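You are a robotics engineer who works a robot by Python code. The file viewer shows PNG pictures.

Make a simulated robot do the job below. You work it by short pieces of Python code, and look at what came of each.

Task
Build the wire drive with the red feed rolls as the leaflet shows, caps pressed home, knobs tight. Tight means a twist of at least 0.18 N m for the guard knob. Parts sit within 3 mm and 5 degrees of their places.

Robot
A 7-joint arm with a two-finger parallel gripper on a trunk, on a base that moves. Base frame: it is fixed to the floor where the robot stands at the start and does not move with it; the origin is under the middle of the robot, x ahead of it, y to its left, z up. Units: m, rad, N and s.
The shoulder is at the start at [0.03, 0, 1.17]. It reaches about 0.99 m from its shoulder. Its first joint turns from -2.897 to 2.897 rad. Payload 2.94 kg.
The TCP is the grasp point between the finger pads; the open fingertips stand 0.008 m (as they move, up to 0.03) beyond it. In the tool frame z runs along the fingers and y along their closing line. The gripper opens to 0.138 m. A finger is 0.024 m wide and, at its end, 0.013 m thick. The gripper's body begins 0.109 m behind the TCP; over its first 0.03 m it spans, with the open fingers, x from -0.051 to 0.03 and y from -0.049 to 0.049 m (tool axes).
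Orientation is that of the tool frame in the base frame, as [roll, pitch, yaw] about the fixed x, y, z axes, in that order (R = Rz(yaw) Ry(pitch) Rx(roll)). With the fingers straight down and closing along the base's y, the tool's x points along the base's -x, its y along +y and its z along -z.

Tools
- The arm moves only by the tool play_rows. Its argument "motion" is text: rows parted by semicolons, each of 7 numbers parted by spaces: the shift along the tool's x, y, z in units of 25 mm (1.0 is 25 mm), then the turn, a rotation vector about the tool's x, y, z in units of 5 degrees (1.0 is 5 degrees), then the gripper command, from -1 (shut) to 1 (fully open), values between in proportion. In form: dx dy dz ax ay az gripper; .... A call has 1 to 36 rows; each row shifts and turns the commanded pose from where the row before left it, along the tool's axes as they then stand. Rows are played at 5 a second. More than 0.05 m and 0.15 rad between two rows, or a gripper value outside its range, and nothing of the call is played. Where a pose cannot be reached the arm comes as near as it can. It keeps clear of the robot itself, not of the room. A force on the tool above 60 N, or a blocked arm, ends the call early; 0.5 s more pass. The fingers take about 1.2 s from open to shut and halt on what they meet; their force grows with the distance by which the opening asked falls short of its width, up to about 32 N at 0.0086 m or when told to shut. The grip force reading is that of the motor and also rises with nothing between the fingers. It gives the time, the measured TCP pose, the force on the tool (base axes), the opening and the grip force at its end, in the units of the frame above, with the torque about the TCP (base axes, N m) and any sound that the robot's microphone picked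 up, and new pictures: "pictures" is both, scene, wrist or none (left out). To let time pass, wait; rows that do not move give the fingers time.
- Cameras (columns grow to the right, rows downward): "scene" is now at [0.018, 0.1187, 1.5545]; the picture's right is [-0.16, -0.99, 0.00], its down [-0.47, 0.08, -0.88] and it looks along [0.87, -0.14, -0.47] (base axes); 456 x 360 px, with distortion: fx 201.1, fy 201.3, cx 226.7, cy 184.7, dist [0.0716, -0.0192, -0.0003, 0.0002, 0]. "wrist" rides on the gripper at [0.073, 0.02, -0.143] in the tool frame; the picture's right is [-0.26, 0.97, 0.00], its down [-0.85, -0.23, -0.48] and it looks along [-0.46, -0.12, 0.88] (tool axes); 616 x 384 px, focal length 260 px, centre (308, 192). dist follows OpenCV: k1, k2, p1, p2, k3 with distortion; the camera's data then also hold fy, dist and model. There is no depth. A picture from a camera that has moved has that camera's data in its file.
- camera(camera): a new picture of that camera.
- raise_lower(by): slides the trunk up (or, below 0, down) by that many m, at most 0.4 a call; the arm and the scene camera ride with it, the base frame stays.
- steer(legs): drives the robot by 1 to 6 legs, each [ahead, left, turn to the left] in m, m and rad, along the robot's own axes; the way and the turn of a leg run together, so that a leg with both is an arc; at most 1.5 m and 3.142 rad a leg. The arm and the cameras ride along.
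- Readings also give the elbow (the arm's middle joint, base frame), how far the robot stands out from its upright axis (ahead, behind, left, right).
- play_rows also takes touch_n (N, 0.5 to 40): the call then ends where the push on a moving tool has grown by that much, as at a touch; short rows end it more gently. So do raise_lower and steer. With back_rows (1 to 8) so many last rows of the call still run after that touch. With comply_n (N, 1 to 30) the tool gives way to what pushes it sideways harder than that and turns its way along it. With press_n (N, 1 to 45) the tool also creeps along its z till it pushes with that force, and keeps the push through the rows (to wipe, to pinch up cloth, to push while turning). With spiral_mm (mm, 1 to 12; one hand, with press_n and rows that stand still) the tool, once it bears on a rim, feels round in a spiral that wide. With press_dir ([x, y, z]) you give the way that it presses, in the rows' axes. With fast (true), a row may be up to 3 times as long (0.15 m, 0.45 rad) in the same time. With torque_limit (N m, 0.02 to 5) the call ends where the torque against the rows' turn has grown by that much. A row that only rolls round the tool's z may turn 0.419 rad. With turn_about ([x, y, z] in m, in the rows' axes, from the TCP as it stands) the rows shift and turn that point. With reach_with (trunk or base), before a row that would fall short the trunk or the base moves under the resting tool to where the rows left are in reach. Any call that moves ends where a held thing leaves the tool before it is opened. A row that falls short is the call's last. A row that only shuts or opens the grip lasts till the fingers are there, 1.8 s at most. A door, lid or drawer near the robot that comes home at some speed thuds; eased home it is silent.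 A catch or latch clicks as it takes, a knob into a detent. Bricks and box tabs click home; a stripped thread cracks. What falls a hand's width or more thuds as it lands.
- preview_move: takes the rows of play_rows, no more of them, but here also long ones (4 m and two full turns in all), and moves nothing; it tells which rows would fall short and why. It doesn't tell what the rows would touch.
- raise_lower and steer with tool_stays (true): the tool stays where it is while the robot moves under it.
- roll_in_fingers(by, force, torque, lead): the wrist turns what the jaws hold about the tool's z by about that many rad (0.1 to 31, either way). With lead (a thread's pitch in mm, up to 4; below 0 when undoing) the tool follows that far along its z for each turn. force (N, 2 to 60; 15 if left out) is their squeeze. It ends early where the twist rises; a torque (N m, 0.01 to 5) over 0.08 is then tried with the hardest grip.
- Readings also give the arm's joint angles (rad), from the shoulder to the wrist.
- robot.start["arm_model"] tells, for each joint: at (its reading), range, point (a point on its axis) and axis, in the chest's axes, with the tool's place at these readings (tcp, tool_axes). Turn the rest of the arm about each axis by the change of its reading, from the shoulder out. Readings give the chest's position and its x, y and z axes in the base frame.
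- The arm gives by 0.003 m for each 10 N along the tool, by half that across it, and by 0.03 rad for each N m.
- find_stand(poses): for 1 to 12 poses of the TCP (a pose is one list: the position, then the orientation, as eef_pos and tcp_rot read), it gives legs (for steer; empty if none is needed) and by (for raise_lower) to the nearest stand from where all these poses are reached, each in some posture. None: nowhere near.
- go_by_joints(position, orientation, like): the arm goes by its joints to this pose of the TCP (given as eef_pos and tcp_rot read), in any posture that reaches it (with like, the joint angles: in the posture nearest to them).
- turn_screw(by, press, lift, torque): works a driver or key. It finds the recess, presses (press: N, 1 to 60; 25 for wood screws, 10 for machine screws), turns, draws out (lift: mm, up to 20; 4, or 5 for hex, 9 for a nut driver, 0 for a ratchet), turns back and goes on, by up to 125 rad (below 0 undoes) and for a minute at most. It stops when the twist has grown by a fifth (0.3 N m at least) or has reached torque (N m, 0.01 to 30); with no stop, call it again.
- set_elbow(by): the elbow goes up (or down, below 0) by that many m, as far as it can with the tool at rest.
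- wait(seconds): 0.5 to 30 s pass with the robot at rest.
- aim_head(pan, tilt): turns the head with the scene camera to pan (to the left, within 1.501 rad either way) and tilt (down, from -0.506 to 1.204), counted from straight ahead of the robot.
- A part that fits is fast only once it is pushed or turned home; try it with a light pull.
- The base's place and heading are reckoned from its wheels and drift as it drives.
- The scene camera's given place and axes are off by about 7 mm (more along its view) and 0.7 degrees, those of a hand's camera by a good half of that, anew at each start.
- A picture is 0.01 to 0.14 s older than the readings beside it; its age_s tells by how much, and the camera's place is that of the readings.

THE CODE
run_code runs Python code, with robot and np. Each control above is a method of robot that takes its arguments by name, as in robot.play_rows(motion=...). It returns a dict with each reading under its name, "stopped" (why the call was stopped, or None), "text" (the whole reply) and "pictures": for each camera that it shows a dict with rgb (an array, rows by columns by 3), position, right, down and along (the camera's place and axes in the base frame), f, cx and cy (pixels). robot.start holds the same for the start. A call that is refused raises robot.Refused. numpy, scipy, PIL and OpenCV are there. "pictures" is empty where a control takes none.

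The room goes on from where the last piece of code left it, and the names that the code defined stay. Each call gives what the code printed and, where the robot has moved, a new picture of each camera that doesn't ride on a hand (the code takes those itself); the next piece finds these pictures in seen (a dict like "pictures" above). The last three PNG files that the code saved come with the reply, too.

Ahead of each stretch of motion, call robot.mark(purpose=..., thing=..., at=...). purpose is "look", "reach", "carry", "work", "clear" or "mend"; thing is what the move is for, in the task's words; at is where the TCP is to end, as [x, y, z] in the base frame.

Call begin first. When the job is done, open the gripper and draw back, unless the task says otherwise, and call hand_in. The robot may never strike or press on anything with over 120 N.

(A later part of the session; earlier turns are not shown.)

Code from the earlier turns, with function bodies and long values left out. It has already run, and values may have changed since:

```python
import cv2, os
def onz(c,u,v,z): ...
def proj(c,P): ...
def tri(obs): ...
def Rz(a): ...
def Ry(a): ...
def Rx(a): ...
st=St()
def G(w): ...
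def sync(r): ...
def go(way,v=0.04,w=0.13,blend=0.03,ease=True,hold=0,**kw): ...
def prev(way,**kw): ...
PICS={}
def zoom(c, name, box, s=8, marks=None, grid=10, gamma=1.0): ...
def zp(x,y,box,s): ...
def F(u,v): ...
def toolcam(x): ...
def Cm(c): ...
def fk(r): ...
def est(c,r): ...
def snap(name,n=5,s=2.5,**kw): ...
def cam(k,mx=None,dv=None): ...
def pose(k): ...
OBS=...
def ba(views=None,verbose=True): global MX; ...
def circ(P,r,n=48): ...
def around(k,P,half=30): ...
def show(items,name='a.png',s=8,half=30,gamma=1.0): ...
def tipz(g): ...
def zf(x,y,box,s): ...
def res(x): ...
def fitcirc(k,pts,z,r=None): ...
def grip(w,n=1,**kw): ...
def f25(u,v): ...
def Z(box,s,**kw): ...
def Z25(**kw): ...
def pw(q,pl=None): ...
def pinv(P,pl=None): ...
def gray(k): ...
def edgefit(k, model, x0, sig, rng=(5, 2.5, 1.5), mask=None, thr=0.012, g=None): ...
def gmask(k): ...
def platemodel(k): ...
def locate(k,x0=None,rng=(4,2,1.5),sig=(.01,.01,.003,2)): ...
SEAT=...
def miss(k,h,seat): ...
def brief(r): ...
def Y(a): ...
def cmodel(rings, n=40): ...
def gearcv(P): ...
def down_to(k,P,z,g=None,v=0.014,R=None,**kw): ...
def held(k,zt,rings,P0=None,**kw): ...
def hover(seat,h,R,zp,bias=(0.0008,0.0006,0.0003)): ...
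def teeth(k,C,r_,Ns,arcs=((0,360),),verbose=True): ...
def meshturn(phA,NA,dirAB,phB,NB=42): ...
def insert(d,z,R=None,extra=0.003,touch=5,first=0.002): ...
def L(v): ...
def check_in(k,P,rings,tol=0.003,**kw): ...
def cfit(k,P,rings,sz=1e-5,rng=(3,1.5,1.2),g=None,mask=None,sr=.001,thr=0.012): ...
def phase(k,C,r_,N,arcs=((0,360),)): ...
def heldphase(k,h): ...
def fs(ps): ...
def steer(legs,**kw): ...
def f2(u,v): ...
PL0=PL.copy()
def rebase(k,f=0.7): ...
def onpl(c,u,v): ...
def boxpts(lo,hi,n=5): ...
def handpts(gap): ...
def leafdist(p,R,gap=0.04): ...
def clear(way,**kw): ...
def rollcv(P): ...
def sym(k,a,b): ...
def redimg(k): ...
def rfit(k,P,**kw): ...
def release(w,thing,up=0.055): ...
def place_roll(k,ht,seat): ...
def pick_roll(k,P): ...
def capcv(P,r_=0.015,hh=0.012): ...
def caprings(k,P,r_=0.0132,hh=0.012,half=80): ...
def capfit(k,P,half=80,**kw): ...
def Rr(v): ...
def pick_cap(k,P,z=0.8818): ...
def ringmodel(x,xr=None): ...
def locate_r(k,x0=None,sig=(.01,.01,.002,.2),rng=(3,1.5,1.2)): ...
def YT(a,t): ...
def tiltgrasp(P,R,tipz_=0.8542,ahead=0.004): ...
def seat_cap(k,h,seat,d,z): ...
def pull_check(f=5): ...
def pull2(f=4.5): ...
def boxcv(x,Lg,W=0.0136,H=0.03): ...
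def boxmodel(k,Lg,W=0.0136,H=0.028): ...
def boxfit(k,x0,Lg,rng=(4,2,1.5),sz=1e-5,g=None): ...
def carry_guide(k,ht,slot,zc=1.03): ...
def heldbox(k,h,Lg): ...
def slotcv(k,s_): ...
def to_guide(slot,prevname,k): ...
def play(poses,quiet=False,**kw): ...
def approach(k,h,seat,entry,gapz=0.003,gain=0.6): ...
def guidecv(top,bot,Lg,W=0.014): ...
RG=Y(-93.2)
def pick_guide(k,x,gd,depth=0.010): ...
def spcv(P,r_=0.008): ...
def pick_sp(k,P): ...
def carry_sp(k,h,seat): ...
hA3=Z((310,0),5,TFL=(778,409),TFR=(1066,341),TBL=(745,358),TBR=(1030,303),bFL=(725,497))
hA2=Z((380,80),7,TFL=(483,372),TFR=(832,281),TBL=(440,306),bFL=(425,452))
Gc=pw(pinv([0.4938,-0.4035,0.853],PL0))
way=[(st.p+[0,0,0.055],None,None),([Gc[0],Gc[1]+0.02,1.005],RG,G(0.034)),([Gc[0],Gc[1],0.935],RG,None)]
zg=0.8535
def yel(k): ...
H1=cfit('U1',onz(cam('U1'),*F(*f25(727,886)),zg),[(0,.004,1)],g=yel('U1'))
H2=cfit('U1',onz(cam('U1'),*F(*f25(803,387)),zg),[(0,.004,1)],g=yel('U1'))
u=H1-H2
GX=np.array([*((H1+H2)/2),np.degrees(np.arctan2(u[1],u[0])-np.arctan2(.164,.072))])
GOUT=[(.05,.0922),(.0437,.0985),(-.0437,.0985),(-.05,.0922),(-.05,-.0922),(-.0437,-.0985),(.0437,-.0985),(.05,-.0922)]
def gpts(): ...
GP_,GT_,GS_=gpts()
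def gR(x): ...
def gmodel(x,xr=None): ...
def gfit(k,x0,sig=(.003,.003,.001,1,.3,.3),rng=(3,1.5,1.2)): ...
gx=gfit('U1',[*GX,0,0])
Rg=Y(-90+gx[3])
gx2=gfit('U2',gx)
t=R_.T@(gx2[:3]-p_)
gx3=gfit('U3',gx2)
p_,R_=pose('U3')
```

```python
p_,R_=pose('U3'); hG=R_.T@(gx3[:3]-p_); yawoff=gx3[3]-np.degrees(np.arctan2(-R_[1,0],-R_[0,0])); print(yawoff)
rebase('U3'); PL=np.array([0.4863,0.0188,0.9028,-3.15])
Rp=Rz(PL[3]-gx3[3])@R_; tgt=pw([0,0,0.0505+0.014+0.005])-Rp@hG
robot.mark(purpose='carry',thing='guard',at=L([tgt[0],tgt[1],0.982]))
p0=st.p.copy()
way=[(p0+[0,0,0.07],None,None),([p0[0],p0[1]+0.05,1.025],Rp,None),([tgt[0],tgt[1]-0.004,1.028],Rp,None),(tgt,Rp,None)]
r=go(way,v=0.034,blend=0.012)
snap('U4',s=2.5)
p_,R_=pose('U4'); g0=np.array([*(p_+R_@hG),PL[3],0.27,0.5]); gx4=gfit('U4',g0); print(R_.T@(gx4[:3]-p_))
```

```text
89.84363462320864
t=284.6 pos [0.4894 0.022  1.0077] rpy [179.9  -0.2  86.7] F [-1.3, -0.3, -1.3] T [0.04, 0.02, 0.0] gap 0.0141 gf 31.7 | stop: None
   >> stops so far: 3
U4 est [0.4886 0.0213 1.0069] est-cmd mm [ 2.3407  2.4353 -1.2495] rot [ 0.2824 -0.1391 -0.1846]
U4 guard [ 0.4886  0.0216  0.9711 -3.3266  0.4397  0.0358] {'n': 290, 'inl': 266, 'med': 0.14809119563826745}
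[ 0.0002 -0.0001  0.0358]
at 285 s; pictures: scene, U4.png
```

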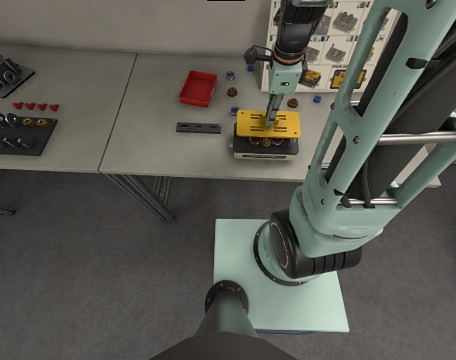

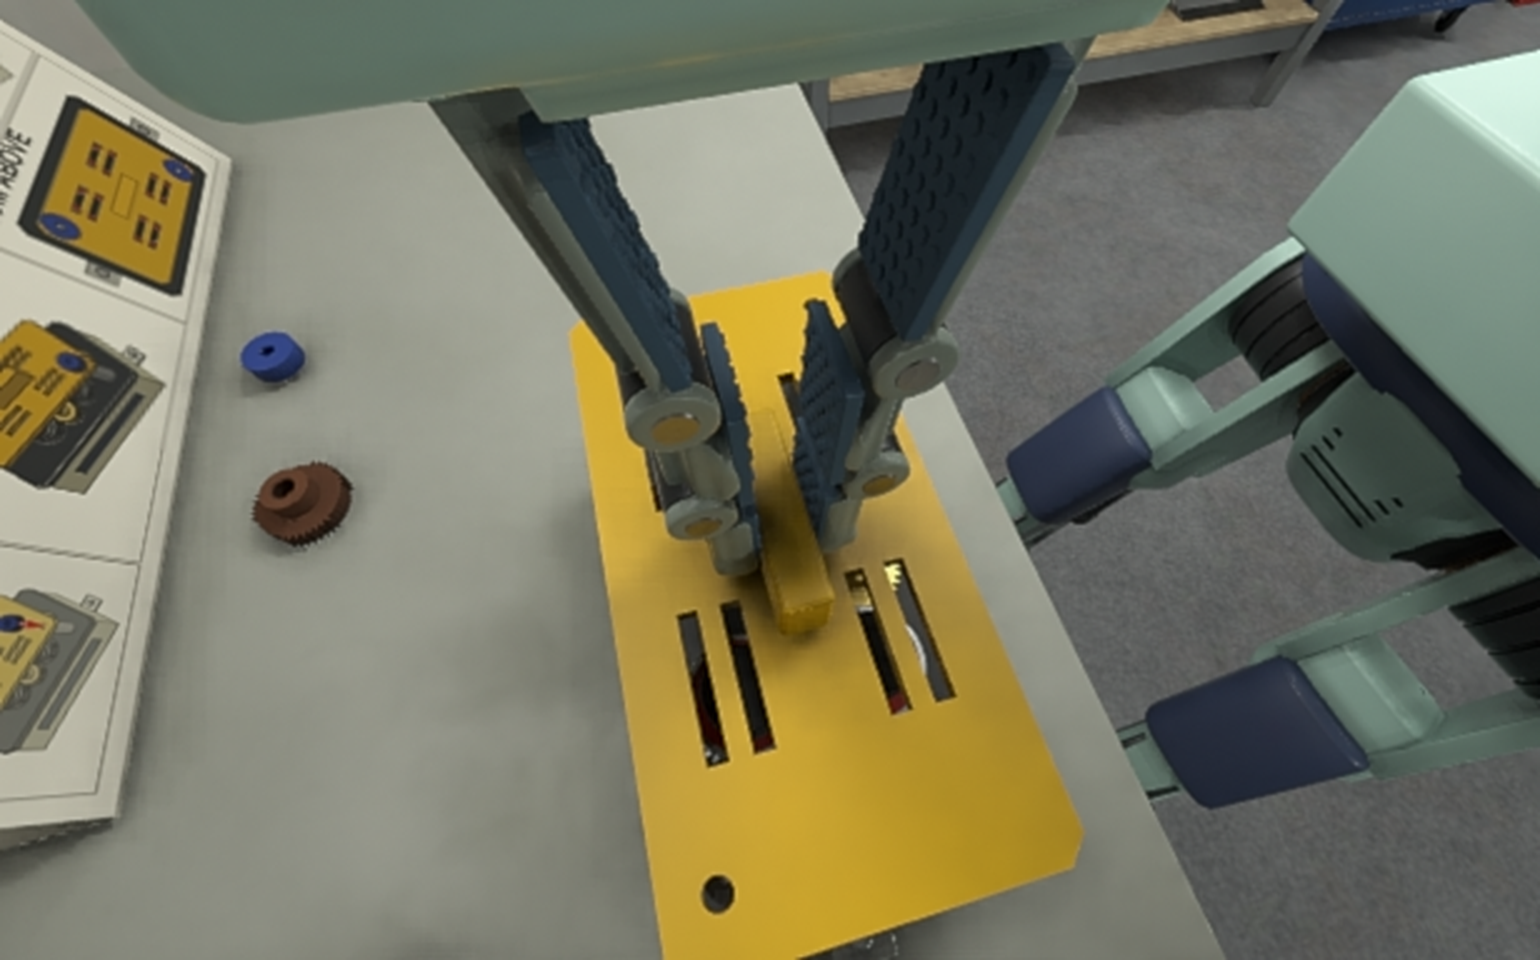

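```python
d=np.array([*(PL[:2]-gx4[:2]),0]); dyaw=PL[3]-gx4[3]; zt=gx4[2]-PL[2]; print(d,dyaw,zt)
Rp=Rz(dyaw)@st.R; dz=zt-(0.0505+0.005+0.004)
r=go([(st.p+d*0.9-[0,0,dz*.5],Rp,None),(st.p+d*0.9-[0,0,dz],Rp,None)],v=0.005,blend=0,ease=False)
snap('U5',n=12,s=0)
def guardnow(k):
    p_,R_=pose(k); g0=np.array([*(p_+R_@hG),PL[3],0.27,0.2]); gx=gfit(k,g0)
    print('  miss mm',np.round((PL[:2]-gx[:2])*1000,2),'yaw',round(PL[3]-gx[3],2),'top above plate',round((gx[2]-PL[2])*1000,1)); return gx
gx5=guardnow('U5')
def holeview(ks,name='a.png'):
    its=[]
    for k,gx in ks:
        Hc=gR(gx)@[.036,.082,0]+gx[:3]; its.append((k,Hc,[circ(pw([*SEAT['stL'],0.0505]),.0022),circ(Hc,.0035)]))
    show(its,name,s=22,half=14,gamma=.5)
holeview([('U4',gx4),('U5',gx5)])
zoom('U5','b.png',(200,90,470,384),4,gamma=.7)
```

```text
[-0.0023 -0.0028  0.    ] 0.17655784207668024 0.0682685797871192
t=285.2 pos [0.4856 0.0181 0.9989] rpy [179.9  -0.2  86.9] F [0.2, -0.2, -2.1] T [-0.01, 0.02, -0.02] gap 0.0141 gf 32.0 | stop: None
   >> stops so far: 3
U5 est [0.4852 0.0174 0.9986] est-cmd mm [ 1.0387  1.015  -0.7431] rot [ 0.2377 -0.1157 -0.4028]
U5 guard [ 0.4852  0.0176  0.9631 -3.3497  0.4861 -0.3593] {'n': 288, 'inl': 272, 'med': 0.17101065896697173}
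  miss mm [1.08 1.16] yaw 0.2 top above plate 60.3
at 285 s; pictures: scene, a.png, b.png
```

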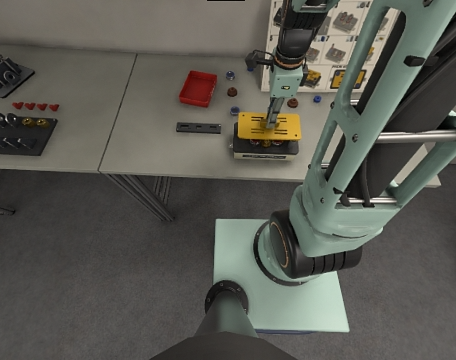

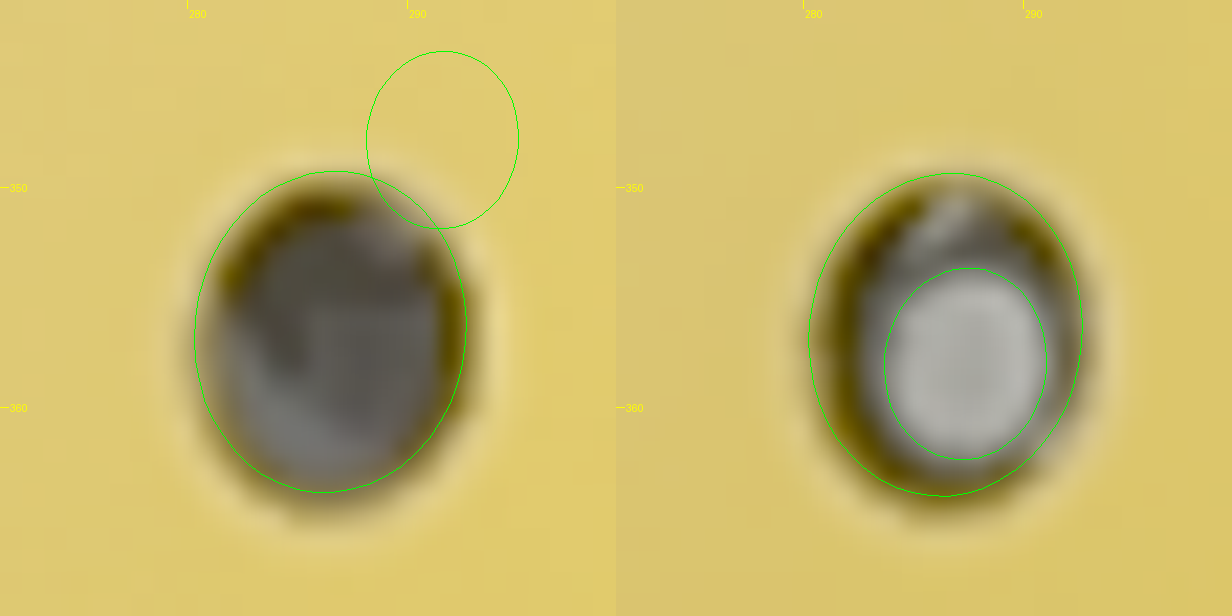

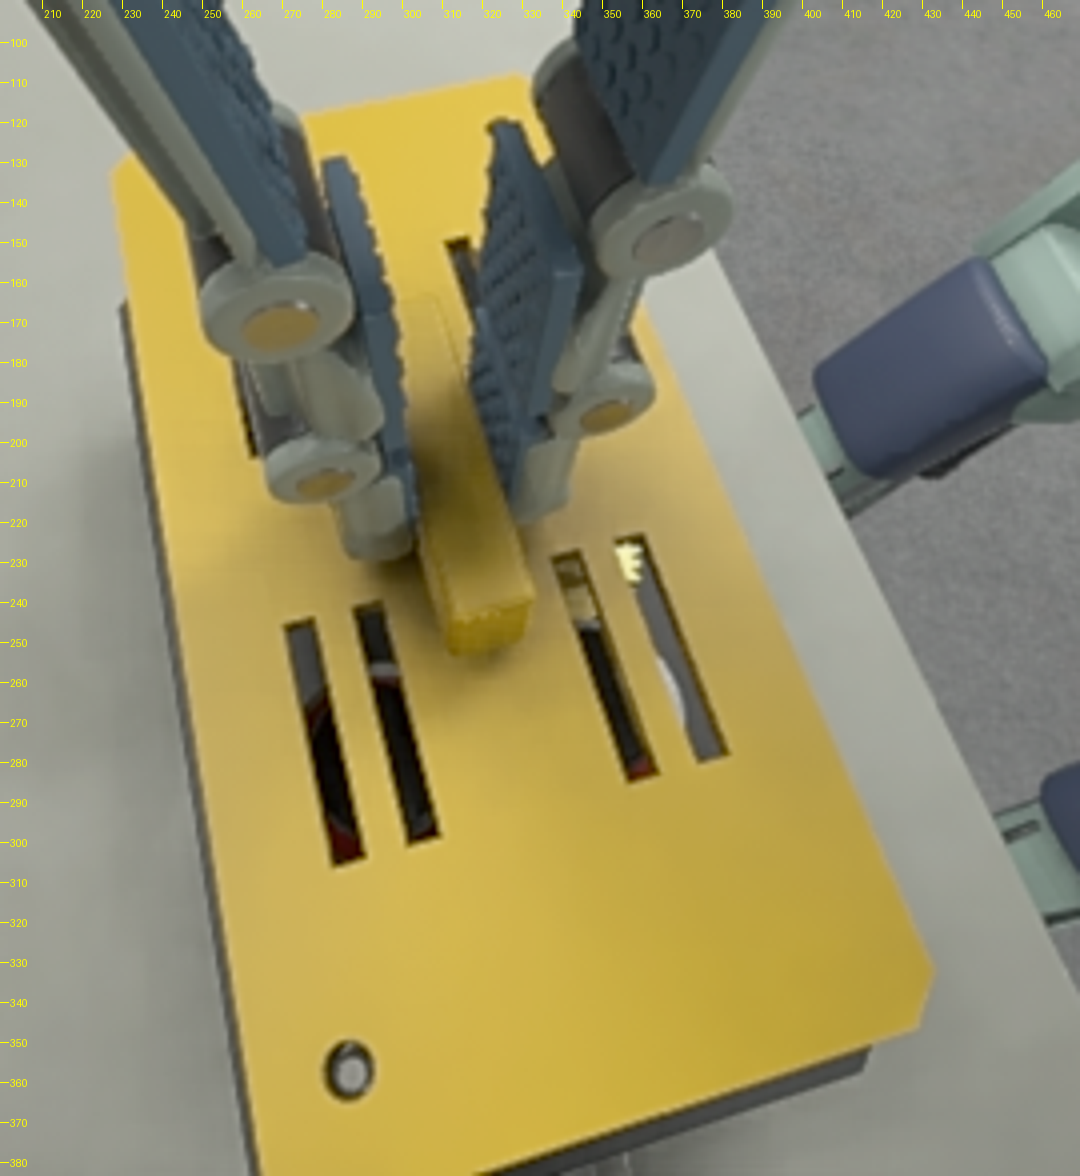

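```python
SLOTS_ON=[]
def locate_g(k):
    a=PICS[k]['rgb'].astype(float); m=gmask(k)|(cv2.dilate((yel(k)>0.1).astype(np.uint8),np.ones((3,3),np.uint8))>0)
    x,i=edgefit(k,platemodel(k),PL,np.array([.003,.003,.0002,1]),rng=(2,1.2,1),mask=m,thr=0.04); PICS[k]['pl']=x
    print(k,'plate',x,'d mm',np.round((x-PL)[:3]*1000,2),{a:b for a,b in i.items() if a!='pts'}); return x
pl=locate_g('U5')
def holemiss(gx,pl):
    m=[(pw([s_*.036,s_*.082,0],pl)-(gR(gx)@[s_*.036,s_*.082,-0.004]+gx[:3]))[:2]*1000 for s_ in(1,-1)]; print('  near/far hole miss',np.round(m,2).tolist()); return m
holemiss(gx5,pl); holemiss(gx5,PL)
d=np.array([*((pl[:2]+PL[:2])/2-gx5[:2]),0]); dyaw=(pl[3]+PL[3])/2-gx5[3]; print(d,dyaw)
Rp=Rz(dyaw)@st.R
r=play([(st.p+d*0.7-[0,0,0.001],Rp,st.g),(st.p+d*0.7-[0,0,0.002],Rp,st.g)])
snap('U6',n=12,s=0); gx6=guardnow('U6'); pl=locate_g('U6'); holemiss(gx6,pl)
holeview([('U5',gx5),('U6',gx6)])
```

```text
U5 plate [ 0.4859  0.0186  0.9028 -3.1891] d mm [-0.45 -0.18 -0.03] {'n': 84, 'inl': 84, 'med': 0.10040452972790873}
  near/far hole miss [[0.38, 1.06], [0.83, 0.83]]
  near/far hole miss [[0.78, 1.27], [1.33, 0.98]]
[0.0009 0.0011 0.    ] 0.18009486617492376
t=285.9 pos [0.4865 0.0188 0.9982] rpy [179.9  -0.2  87.3] F [-0.3, -0.6, -1.4] T [0.0, 0.02, -0.01] gap 0.0141 gf 32.1 | stop: None
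   >> stops so far: 3
U6 est [0.4857 0.0183 0.9976] est-cmd mm [0.869  1.1844 0.2615] rot [ 0.2985 -0.0635 -0.0569]
U6 guard [ 0.4856  0.0186  0.9621 -2.8093  0.5379 -0.2841] {'n': 290, 'inl': 276, 'med': 0.1606663807958985}
  miss mm [0.68 0.21] yaw -0.34 top above plate 59.3
U6 plate [ 0.4861  0.0188  0.9027 -3.159 ] d mm [-0.17 -0.02 -0.06] {'n': 77, 'inl': 76, 'med': 0.10645898226826968}
  near/far hole miss [[0.98, -0.09], [0.0, 0.39]]
at 286 s; pictures: scene, a.png
```

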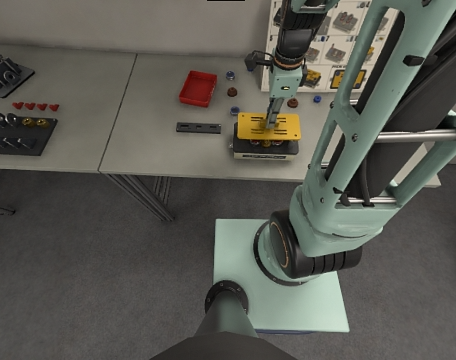

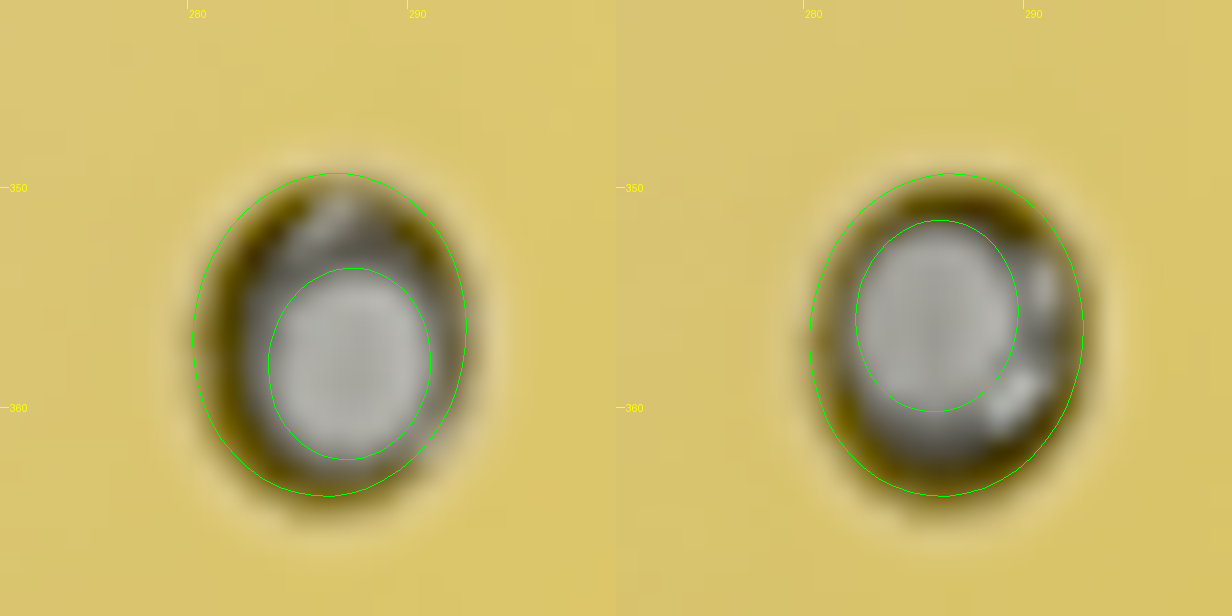

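```python
r=insert(np.array([0.0003,0,0]),0.0593-0.042,None,touch=8,first=0.001,extra=0.003)
snap('U7',n=8,s=2); gx7=guardnow('U7'); pl=locate_g('U7'); holemiss(gx7,pl)
```

```text
t=287.9 pos [0.4867 0.0192 0.9819] rpy [-179.9    0.1   87.1] F [0.7, 0.6, -0.3] T [-0.12, 0.04, 0.0] gap 0.0141 gf 32.1 | stop: stopped in row 6: the force on the tool changed by as much as was asked; the commanded pose now lies on the row's line, as far along as the tool got
   >> stops so far: 3
U7 est [0.4864 0.0179 0.9816] est-cmd mm [ 1.336   0.8338 -0.121 ] rot [ 0.0555 -0.0102 -0.127 ]
U7 guard [ 0.4862  0.0181  0.9464 -2.8875  0.2778 -0.7202] {'n': 282, 'inl': 271, 'med': 0.13549410148496338}
  miss mm [0.07 0.72] yaw -0.26 top above plate 43.6
U7 plate [ 0.4867  0.0189  0.9021 -3.1436] d mm [ 0.45  0.09 -0.71] {'n': 90, 'inl': 90, 'med': 0.1010502829259069}
  near/far hole miss [[0.83, 0.62], [0.11, 0.97]]
at 288 s; pictures: scene, U7.png
```

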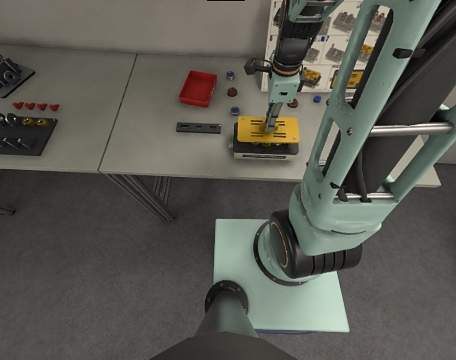

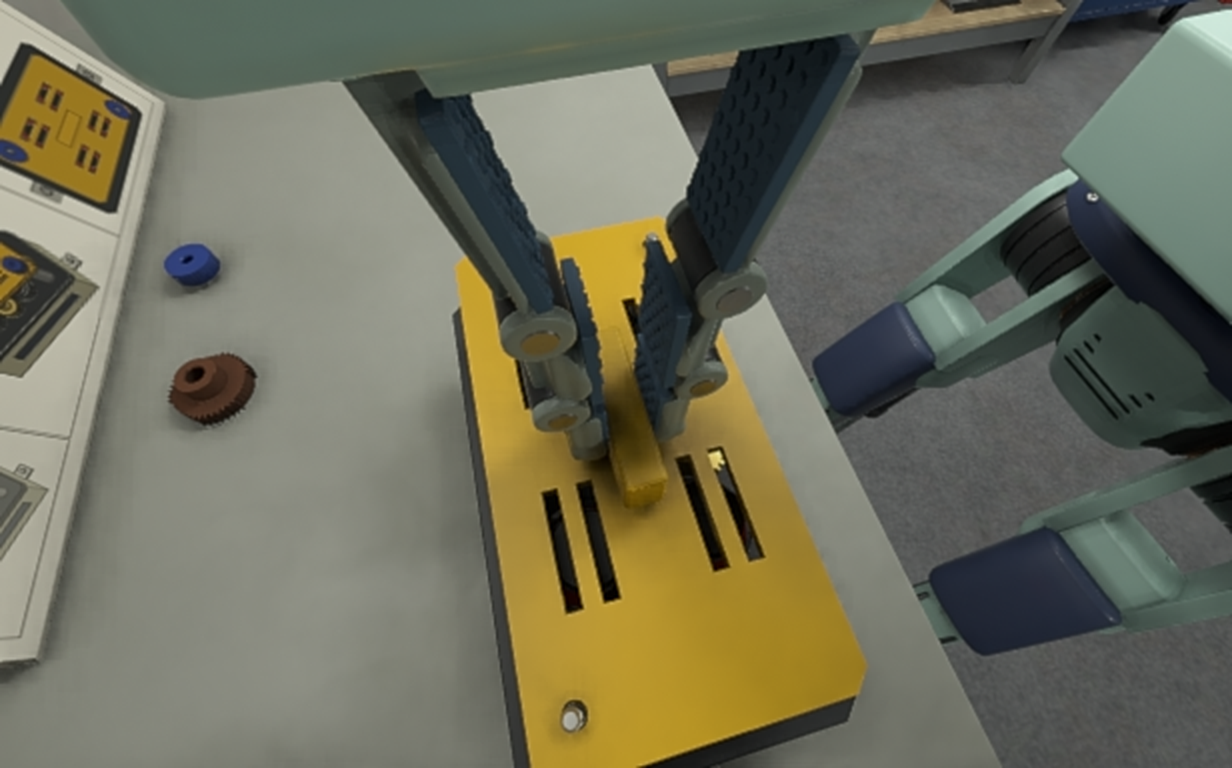

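```python
def blu(k):
    a=PICS[k]['rgb'].astype(float); return np.clip((a[...,2]-a[...,0])/(a.mean(2)+25),-0.3,2)*0.3
release(0.024,'guard',0.045)
P=pw(pinv([0.7068,-0.2106,0.863],PL0)); P[2]=0.863; print(P,onz(cam('U7'),*F(*f2(188,259)),0.863))
robot.mark(purpose='reach',thing='guard knob',at=L([*P[:2],0.882]))
way=[(st.p+[0,0,0.045],None,None),([P[0]-0.03,P[1]+0.03,1.0],Y(-15),G(0.044)),([P[0],P[1],0.922],Y(-3),None)]
assert clear(way)>0.02
r=go(way,v=0.038,blend=0.016)
snap('V1',s=2); print(r['text'])
P=cfit('V1',P,[(0,.003,1)],rng=(4,2,1.2))
def kcv(P,r_=.014,hh=.014): return [circ(P,.003),circ(P,r_),circ(P-[0,0,hh],r_)]
show([('V1',P,kcv(P)),('U7',P,kcv(P))],s=9,half=35,gamma=.8)
```

```text
[ 0.704  -0.2159  0.863 ] [ 0.7038 -0.2144  0.863 ]
leaflet clearance min 0.049 end 0.049
t=292.1 pos [ 0.7042 -0.2153  0.9217] rpy [-180.     0.   176.7] F [0.6, -1.0, 0.7] T [-0.01, 0.03, -0.01] gap 0.0437 gf 0.1 | stop: None
   >> stops so far: 3
V1 est [ 0.7042 -0.216   0.9212] est-cmd mm [ 0.186  -0.0487 -0.8394] rot [-0.0473 -0.0084 -0.2832]
time: 292.1
eef_pos: [0.7042, -0.2153, 0.9217]
tcp_rot: [-3.141, 0.0, 3.084]
force: [0.6, -1.0, 0.7]
wrist_torque: [-0.01, 0.03, -0.01]
finger_gap: 0.0437
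grasp_force: 0.1
joint angles: [0.361, 0.953, 0.01, 1.066, -0.01, 1.122, -0.311]
elbow: [0.3978, -0.0972, 1.3133]
joints allow a turn about the tool's z of: [3.665, -2.967]
trunk travel left (down, up): [-0.354, 0.1]
robot x, y, heading: [0.0746, 0.0168, -0.014]
stands out: [0.685, 0.283, 0.283, 0.283]
chest position: [0.0744, 0.0199, 1.1334]
chest axes: [[0.9998, -0.0179, 0.0], [0.0179, 0.9998, 0.0], [0.0, 0.0, 1.0]]
head pan, tilt: [0.0, 1.15]
stops so far: 3
V1 circle [ 0.7053 -0.2146  0.863   0.0002] {'n': 40, 'inl': 40, 'med': 0.04707619969597226}
at 292 s; pictures: scene, V1.png, a.png
```

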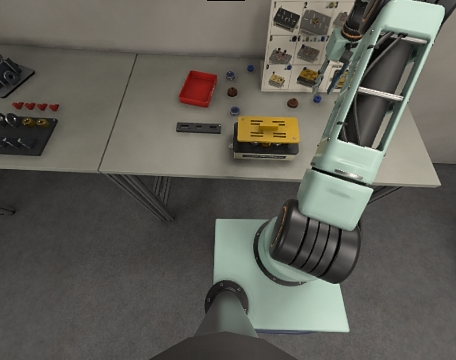

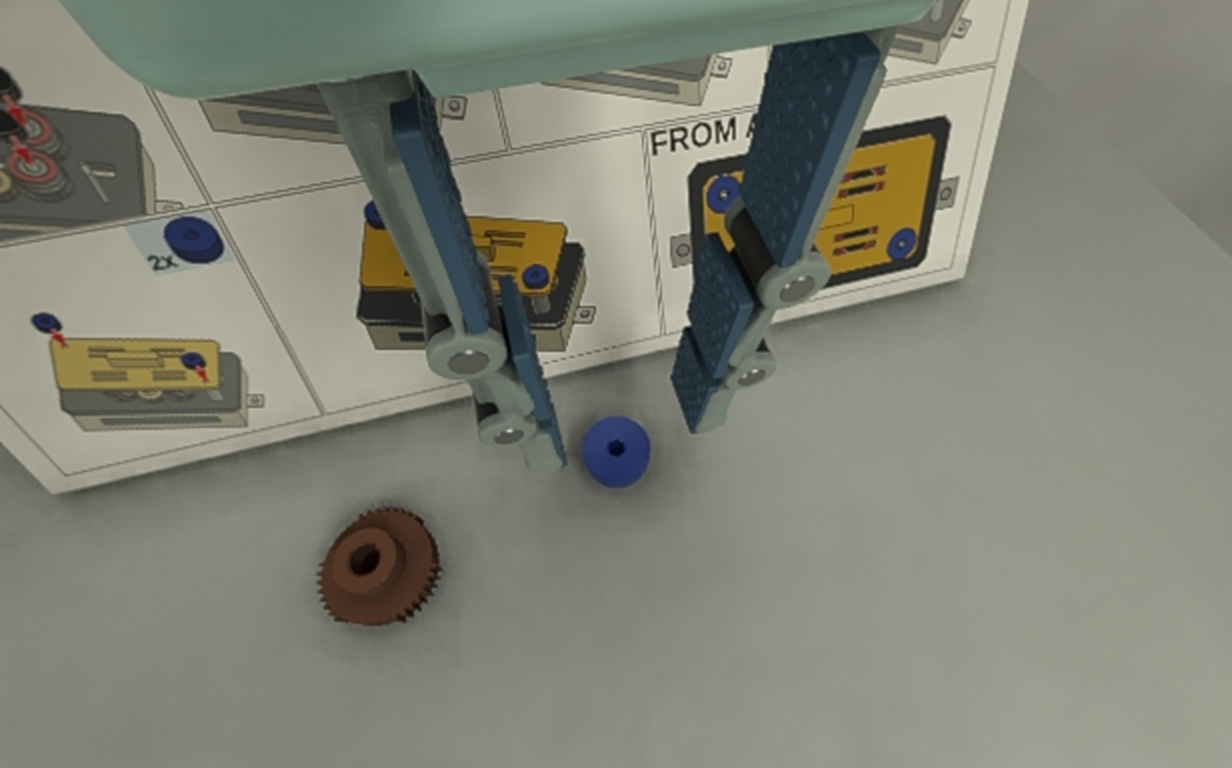

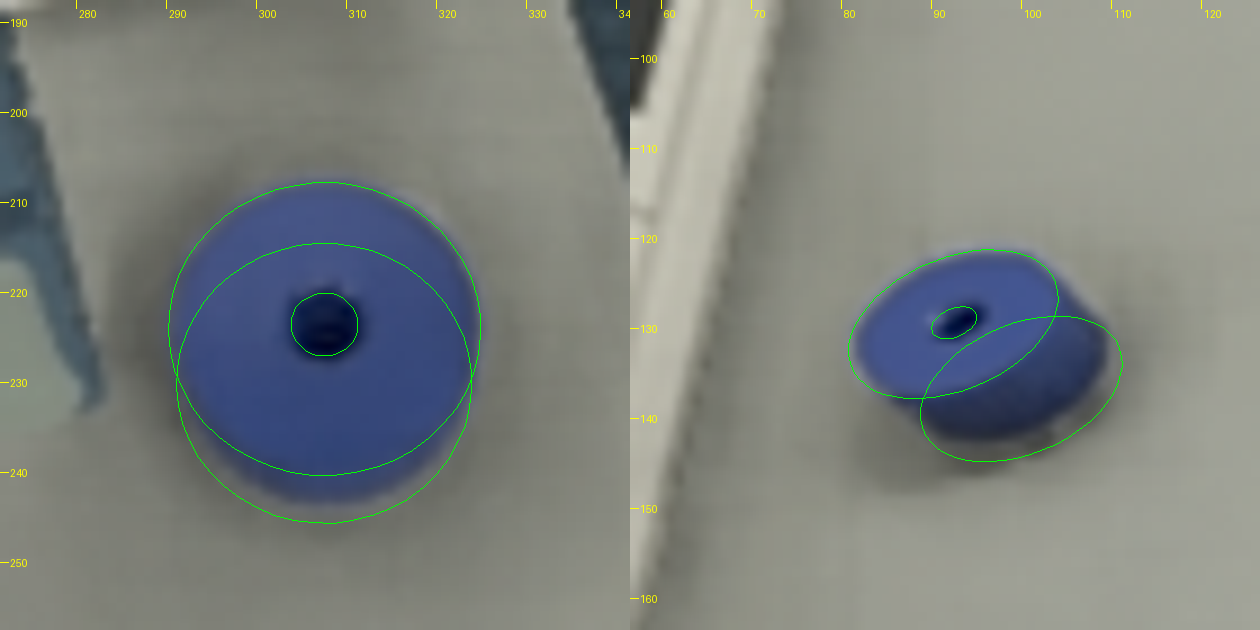

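```python
KH=[(0,.0031,1)]
r=down_to('V1',P,0.8825,v=0.012)
snap('V2',s=0); t=check_in('V2',P,KH); print(tri([(cam('V2'),*proj(cam('V2'),pose('V2')[0]+pose('V2')[1]@t)[0]),(cam('U7'),*F(*zf(962,322,(57.5,94),9)-np.array([70,0])))]))
assert st.fit['inl']>=22 and np.abs(t[:2]).max()<0.004
R_=pose('V2')[1]
if np.abs(t[:2]).max()>0.0007: play([(st.p+R_[:,:2]@t[:2]*0.8,st.R,G(0.036))],quiet=True)
r=grip(0.020); assert abs(r['finger_gap']-0.027)<0.003
snap('V3',n=8,s=0); ht,q=held('V3',pose('V3')[0][2]-P[2],KH)
zoom('V3','a.png',(275,170,350,245),9,marks=[proj(cam('tool'),c_) for c_ in (circ(ht,.003),circ(ht,.0135),circ(ht+[0,0,.01],.0135))],gamma=.8)
```

```text
t=293.4 pos [ 0.7058 -0.2127  0.8828] rpy [180.    0.1 176.6] F [-0.3, -0.4, -0.6] T [-0.03, 0.01, 0.01] gap 0.0437 gf 0.1 | stop: None
   >> stops so far: 3
V2 est [ 0.7048 -0.2138  0.8826] est-cmd mm [-0.3959  0.8051 -0.7222] rot [ 0.0077 -0.0098 -0.3797]
V2 circle [ 0.7053 -0.2148  0.863   0.0002] {'n': 38, 'inl': 37, 'med': 0.0846082207251152}
  in tool [-0.0006 -0.001   0.0196]
(array([ 0.7048, -0.215 ,  0.8625]), [0.0006620827864572238, 0.0006620827864571208])
t=294.8 pos [ 0.7062 -0.2134  0.883 ] rpy [-180.     0.   177.1] F [0.3, -0.1, -0.6] T [0.01, -0.01, 0.03] gap 0.0275 gf 24.7 | stop: None
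   >> mean force: [-0.01, -0.02, -0.28]
   >> stops so far: 3
V3 est [ 0.7059 -0.2147  0.8827] est-cmd mm [ 0.3932  0.6371 -0.603 ] rot [-0.0003 -0.0047  0.1274]
_t circle [-0.0007  0.     -0.0197  0.0003] {'n': 40, 'inl': 39, 'med': 0.11887747601887509}
  held in tool [0.0007 0.     0.0197]
at 295 s; pictures: scene, a.png
```

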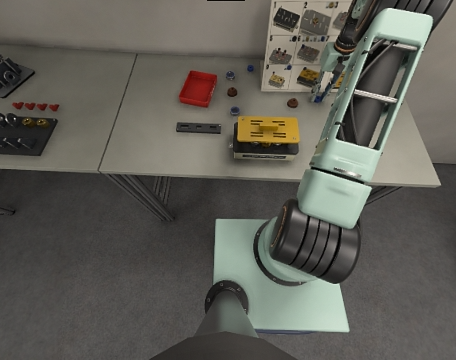

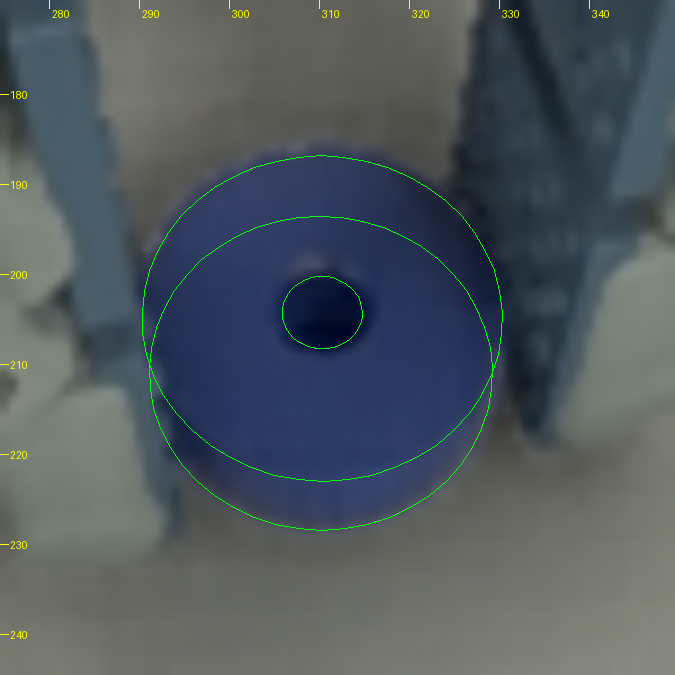

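```python
h=np.array([0.0004,0,0.0342]); rebase('V3')
Rp=Y(60); tgt=hover('stR',h,Rp,0.0505+0.018,bias=(0,0,0))
way=[(st.p+[-0.006,0.003,0.08],Y(2),None),([0.58,-0.14,1.02],Y(28),None),([tgt[0]+.003,tgt[1]-.002,1.024],Rp,None),(tgt,Rp,None)]
assert clear(way)>0.02; prev(way+[(tgt-[0,0,.03],None,None)])
robot.mark(purpose='carry',thing='guard knob',at=L([tgt[0],tgt[1],0.987]))
r=go(way,v=0.036,blend=0.012)
snap('V4',n=8,s=2.5); print([l for l in r['text'].split('\n') if 'allow' in l])
pl=locate_g('V4'); gxa=gfit('V4',[*PL[:2],PL[2]+0.043,PL[3],0,0],sig=(.003,.003,.0005,1,.1,.1))
```

```text
leaflet clearance min 0.033 end 0.305
every row is in reach
t=297.8 pos [ 0.4466 -0.059   1.0063] rpy [ 179.5    0.1 -120. ] F [0.4, -0.1, -0.9] T [0.03, 0.02, -0.04] gap 0.0275 gf 25.3 | stop: None
   >> stops so far: 3
V4 est [ 0.446  -0.0597  1.0054] est-cmd mm [-0.0643  1.0767 -0.0663] rot [ 0.3221  0.3352 -0.0136]
["joints allow a turn about the tool's z of: [4.189, -1.745]"]
V4 plate [ 0.4881  0.02    0.9027 -3.2877] d mm [ 1.82  1.17 -0.14] {'n': 118, 'inl': 111, 'med': 0.12107826035184419}
V4 guard [ 0.4862  0.0183  0.9472 -2.8888  0.0912 -0.3422] {'n': 230, 'inl': 204, 'med': 0.12463334557019819}
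at 298 s; pictures: scene, V4.png
```

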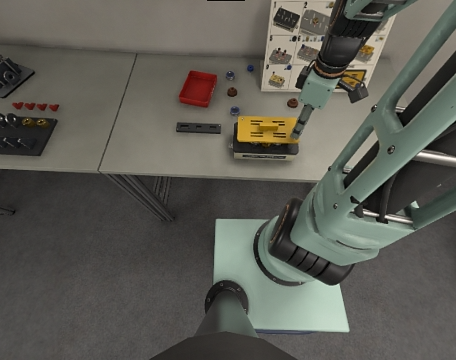

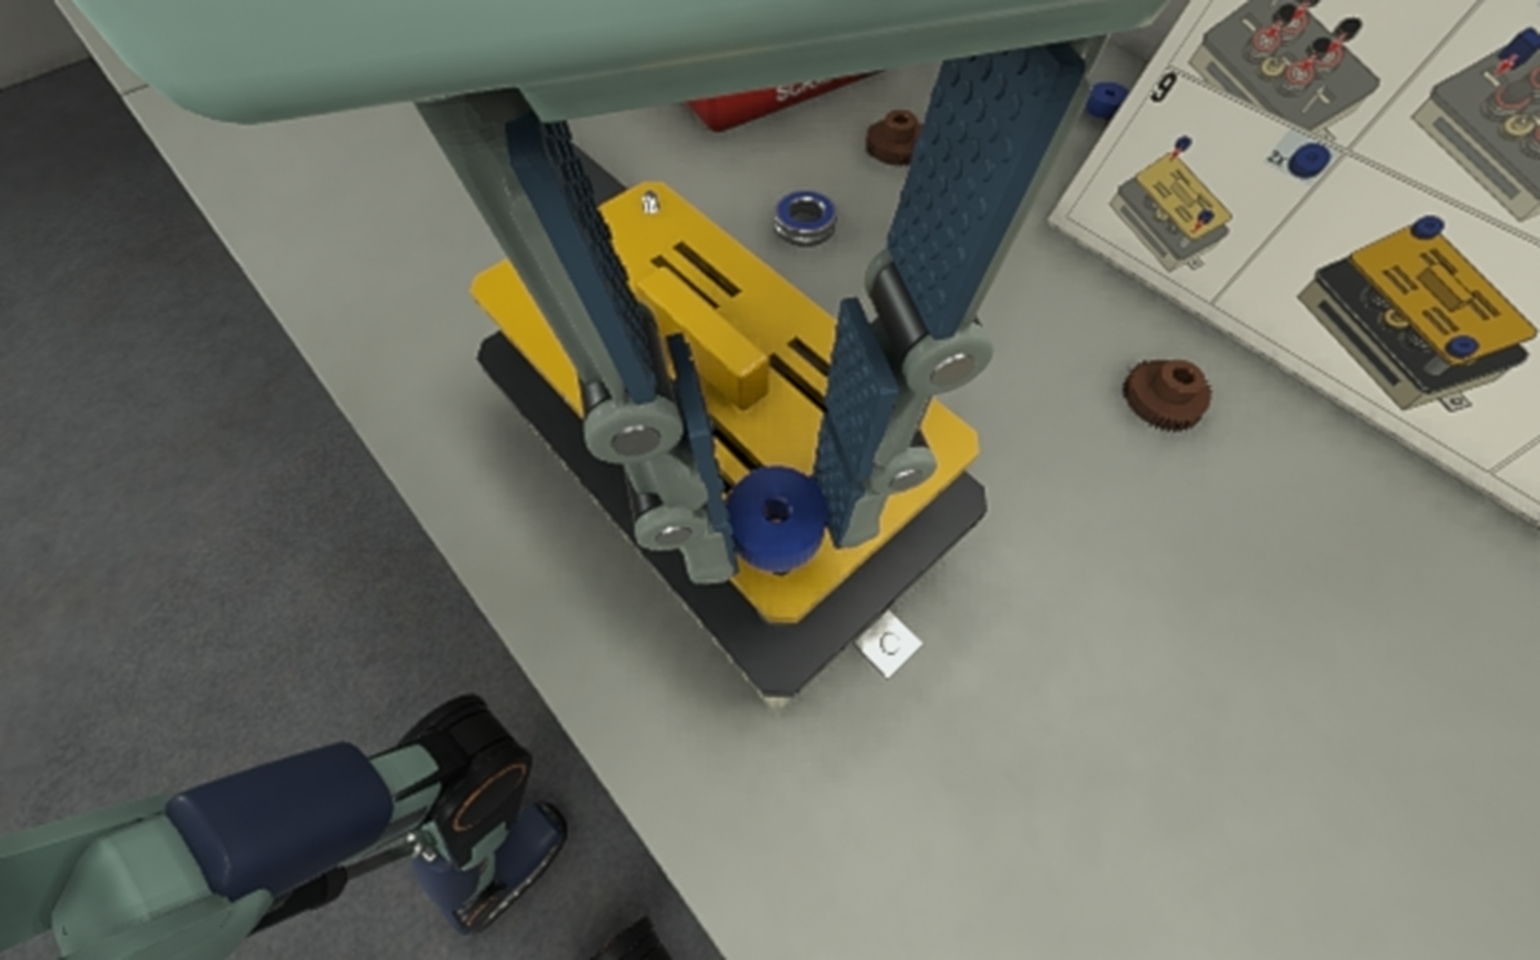

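```python
import inspect
snap('V5',s=2)
print(PL, SEAT['stR'], h)
x=gfit('V5',[0.4862,0.0183,0.9472,np.radians(-2.9) if abs(PL[3])<1 else -2.9,0,0])
p_,R_=pose('V5'); H=p_+R_@np.array(h)
T=pw([*SEAT['stR'],0.0505]); print('H',H,'T',T,(T-H)*1000)
```

```text
V5 est [ 0.446  -0.0597  1.0054] est-cmd mm [-0.0643  1.0767 -0.0663] rot [ 0.3221  0.3352 -0.0136]
[ 0.4863  0.0188  0.9028 -3.15  ] (-0.036, -0.082) [0.0004 0.     0.0342]
V5 guard [ 0.4862  0.0183  0.9472 -2.8786  0.135  -0.3727] {'n': 228, 'inl': 204, 'med': 0.11501860625940924}
H [ 0.4456 -0.0598  0.9712] T [ 0.4458 -0.0611  0.9533] [  0.2644  -1.269  -17.934 ]
at 298 s; pictures: V5.png
```

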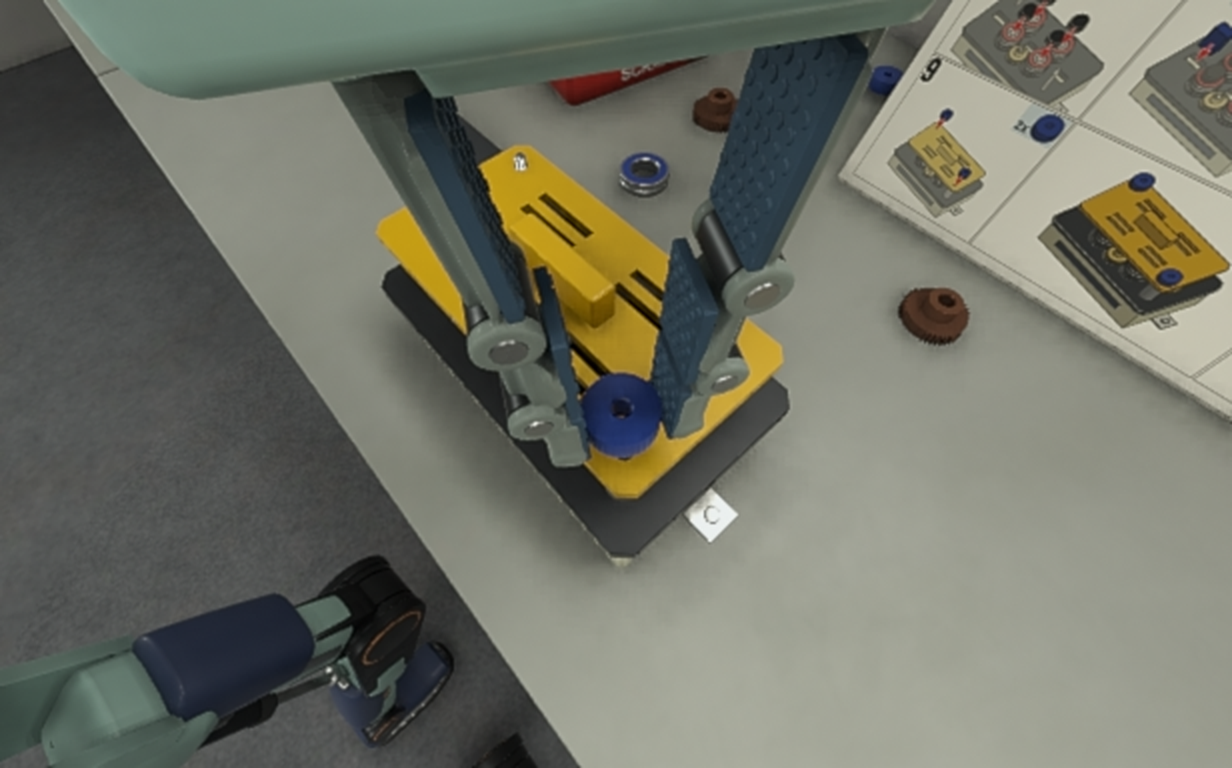

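```python
def gmiss(k,h,sgn=-1,x0=None):
    x=gfit(k,x0 if x0 is not None else [PL[0],PL[1],PL[2]+0.0444,PL[3],0,0])
    p_,R_=pose(k); H=p_+R_@np.array(h)
    Tg=x[:3]+gR(x)@np.array([sgn*0.036,sgn*0.082,0]); Tp=pw([*SEAT['stR' if sgn<0 else 'stL'],0.0505])
    print('  miss by guard',np.round((Tg-H)[:2]*1000,2),'by PL',np.round((Tp-H)[:2]*1000,2),'above stud top',round((H-Tp)[2]*1000,1),'tilt',np.round(np.degrees([R_[0,2],R_[1,2]]),2))
    return np.array([*(Tg-H)[:2],0]),np.array([*(Tp-H)[:2],0]),(H-Tp)[2]
dg,dp,z=gmiss('V5',h)
d=(dg+dp)/2; dz=z-0.003
robot.mark(purpose='carry',thing='guard knob',at=L(st.p+d-[0,0,z]))
go([(st.p+d*0.8-[0,0,dz*0.4],None,None),(st.p+d*0.8-[0,0,dz],None,None)],v=0.006,blend=0,ease=False,quiet=True)
snap('V6',s=2); dg,dp,z=gmiss('V6',h); brief(st.r)
```

```text
V5 guard [ 0.4862  0.0183  0.9472 -2.8792  0.1344 -0.3726] {'n': 228, 'inl': 204, 'med': 0.11474764772613713}
  miss by guard [ 0.53 -1.99] by PL [ 0.26 -1.27] above stud top 17.9 tilt [-0.34  0.32]
V6 est [ 0.4464 -0.0605  0.9912] est-cmd mm [-0.0001  1.5847  0.6152] rot [ 0.3433  0.2637 -0.0414]
V6 guard [ 0.4861  0.0187  0.9471 -2.6602  0.3561 -0.3852] {'n': 222, 'inl': 199, 'med': 0.13138761631306559}
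  miss by guard [ 0.34 -0.91] by PL [-0.16 -0.49] above stud top 3.7 tilt [-0.26  0.34]
t=298.8 pos [ 0.4464 -0.0602  0.9917] rpy [ 179.6    0.2 -120.1] F [0.8, 0.2, -1.0] T [-0.02, -0.03, 0.0] gap 0.0275 gf 25.1 | stop: None
   >> stops so far: 3
at 299 s; pictures: scene, V6.png
```

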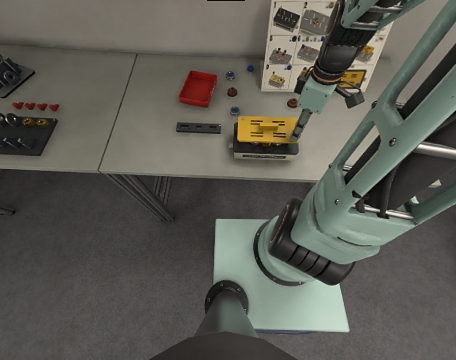

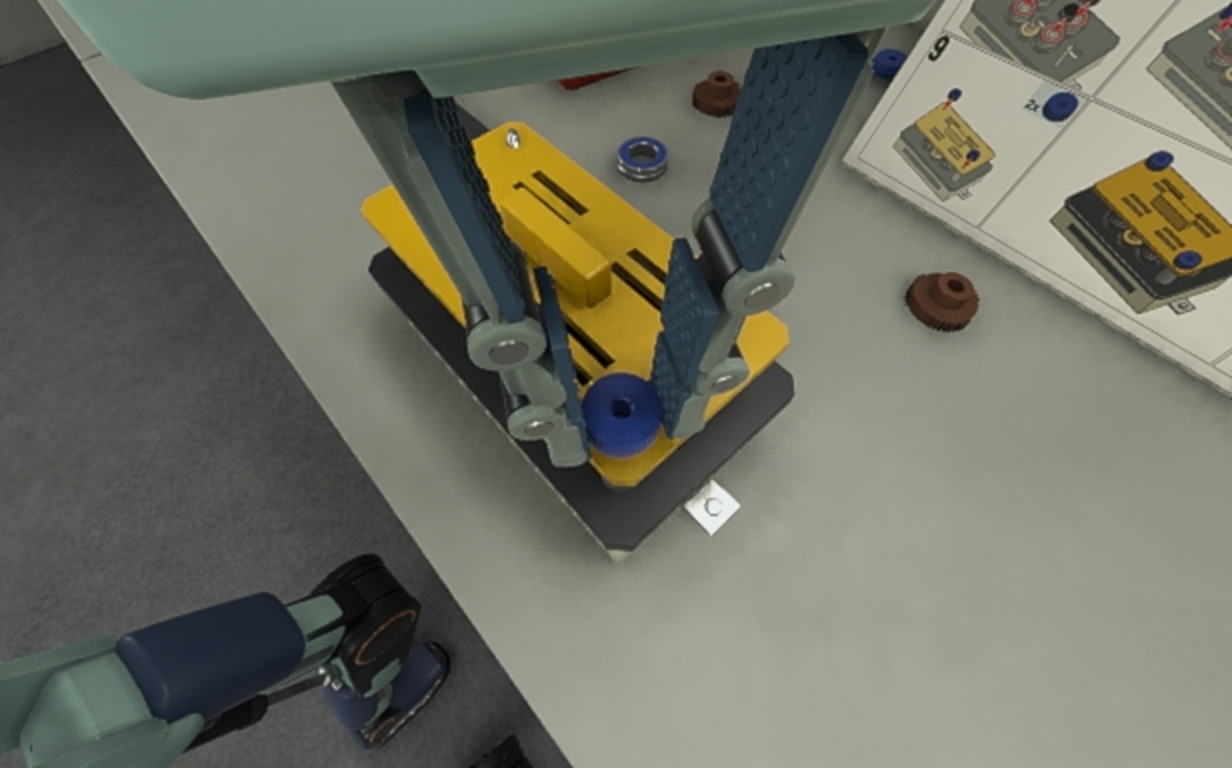

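```python
d=(dg+dp)/2
r=insert(d*0.9,z,extra=0.007,touch=4)
print(r['text'][:900])
snap('V7',s=2); dg,dp,z=gmiss('V7',h)
```

```text
t=299.9 pos [ 0.4469 -0.0601  0.9871] rpy [ 179.6    0.2 -120.1] F [-0.1, 0.7, 0.7] T [0.01, 0.04, 0.01] gap 0.0275 gf 25.0 | stop: stopped in row 3: the force on the tool changed by as much as was asked; the commanded pose now lies on the row's line, as far along as the tool got
   >> stops so far: 3
time: 299.9
eef_pos: [0.4469, -0.0601, 0.9871]
tcp_rot: [3.134, 0.003, -2.096]
force: [-0.1, 0.7, 0.7]
wrist_torque: [0.01, 0.04, 0.01]
finger_gap: 0.0275
grasp_force: 25.0
joint angles: [0.454, 0.141, 0.257, 2.229, -0.045, 0.782, -1.232]
elbow: [0.1841, -0.0078, 1.4844]
joints allow a turn about the tool's z of: [4.363, -2.793]
trunk travel left (down, up): [-0.354, 0.1]
robot x, y, heading: [0.0746, 0.0168, -0.014]
stands out: [0.43, 0.283, 0.283, 0.283]
chest position: [0.0744, 0.0199, 1.1335]
chest axes: [[0.9998, -0.0179, 0.0001], [0.0179, 0.9998, 0.0], [-0.0001, 0.0, 1.0]]
head pan, tilt: [0.0, 1.15]
stops so far: 3
stopped in row 3: the force on the tool changed by as much as was asked; the commanded pose now lies on the row's line, as far along as the tool got
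V7 est [ 0.4466 -0.06    0.9869] est-cmd mm [ 0.1086  2.6934 -0.086 ] rot [ 0.3508  0.3159 -0.0129]
V7 guard [ 0.486   0.019   0.947  -2.6382  0.3547 -0.2819] {'n': 219, 'inl': 194, 'med': 0.15233259795266205}
  miss by guard [ 0.11 -1.12] by PL [-0.32 -0.97] above stud top -0.6 tilt [-0.32  0.35]
at 300 s; pictures: scene, V7.png
```

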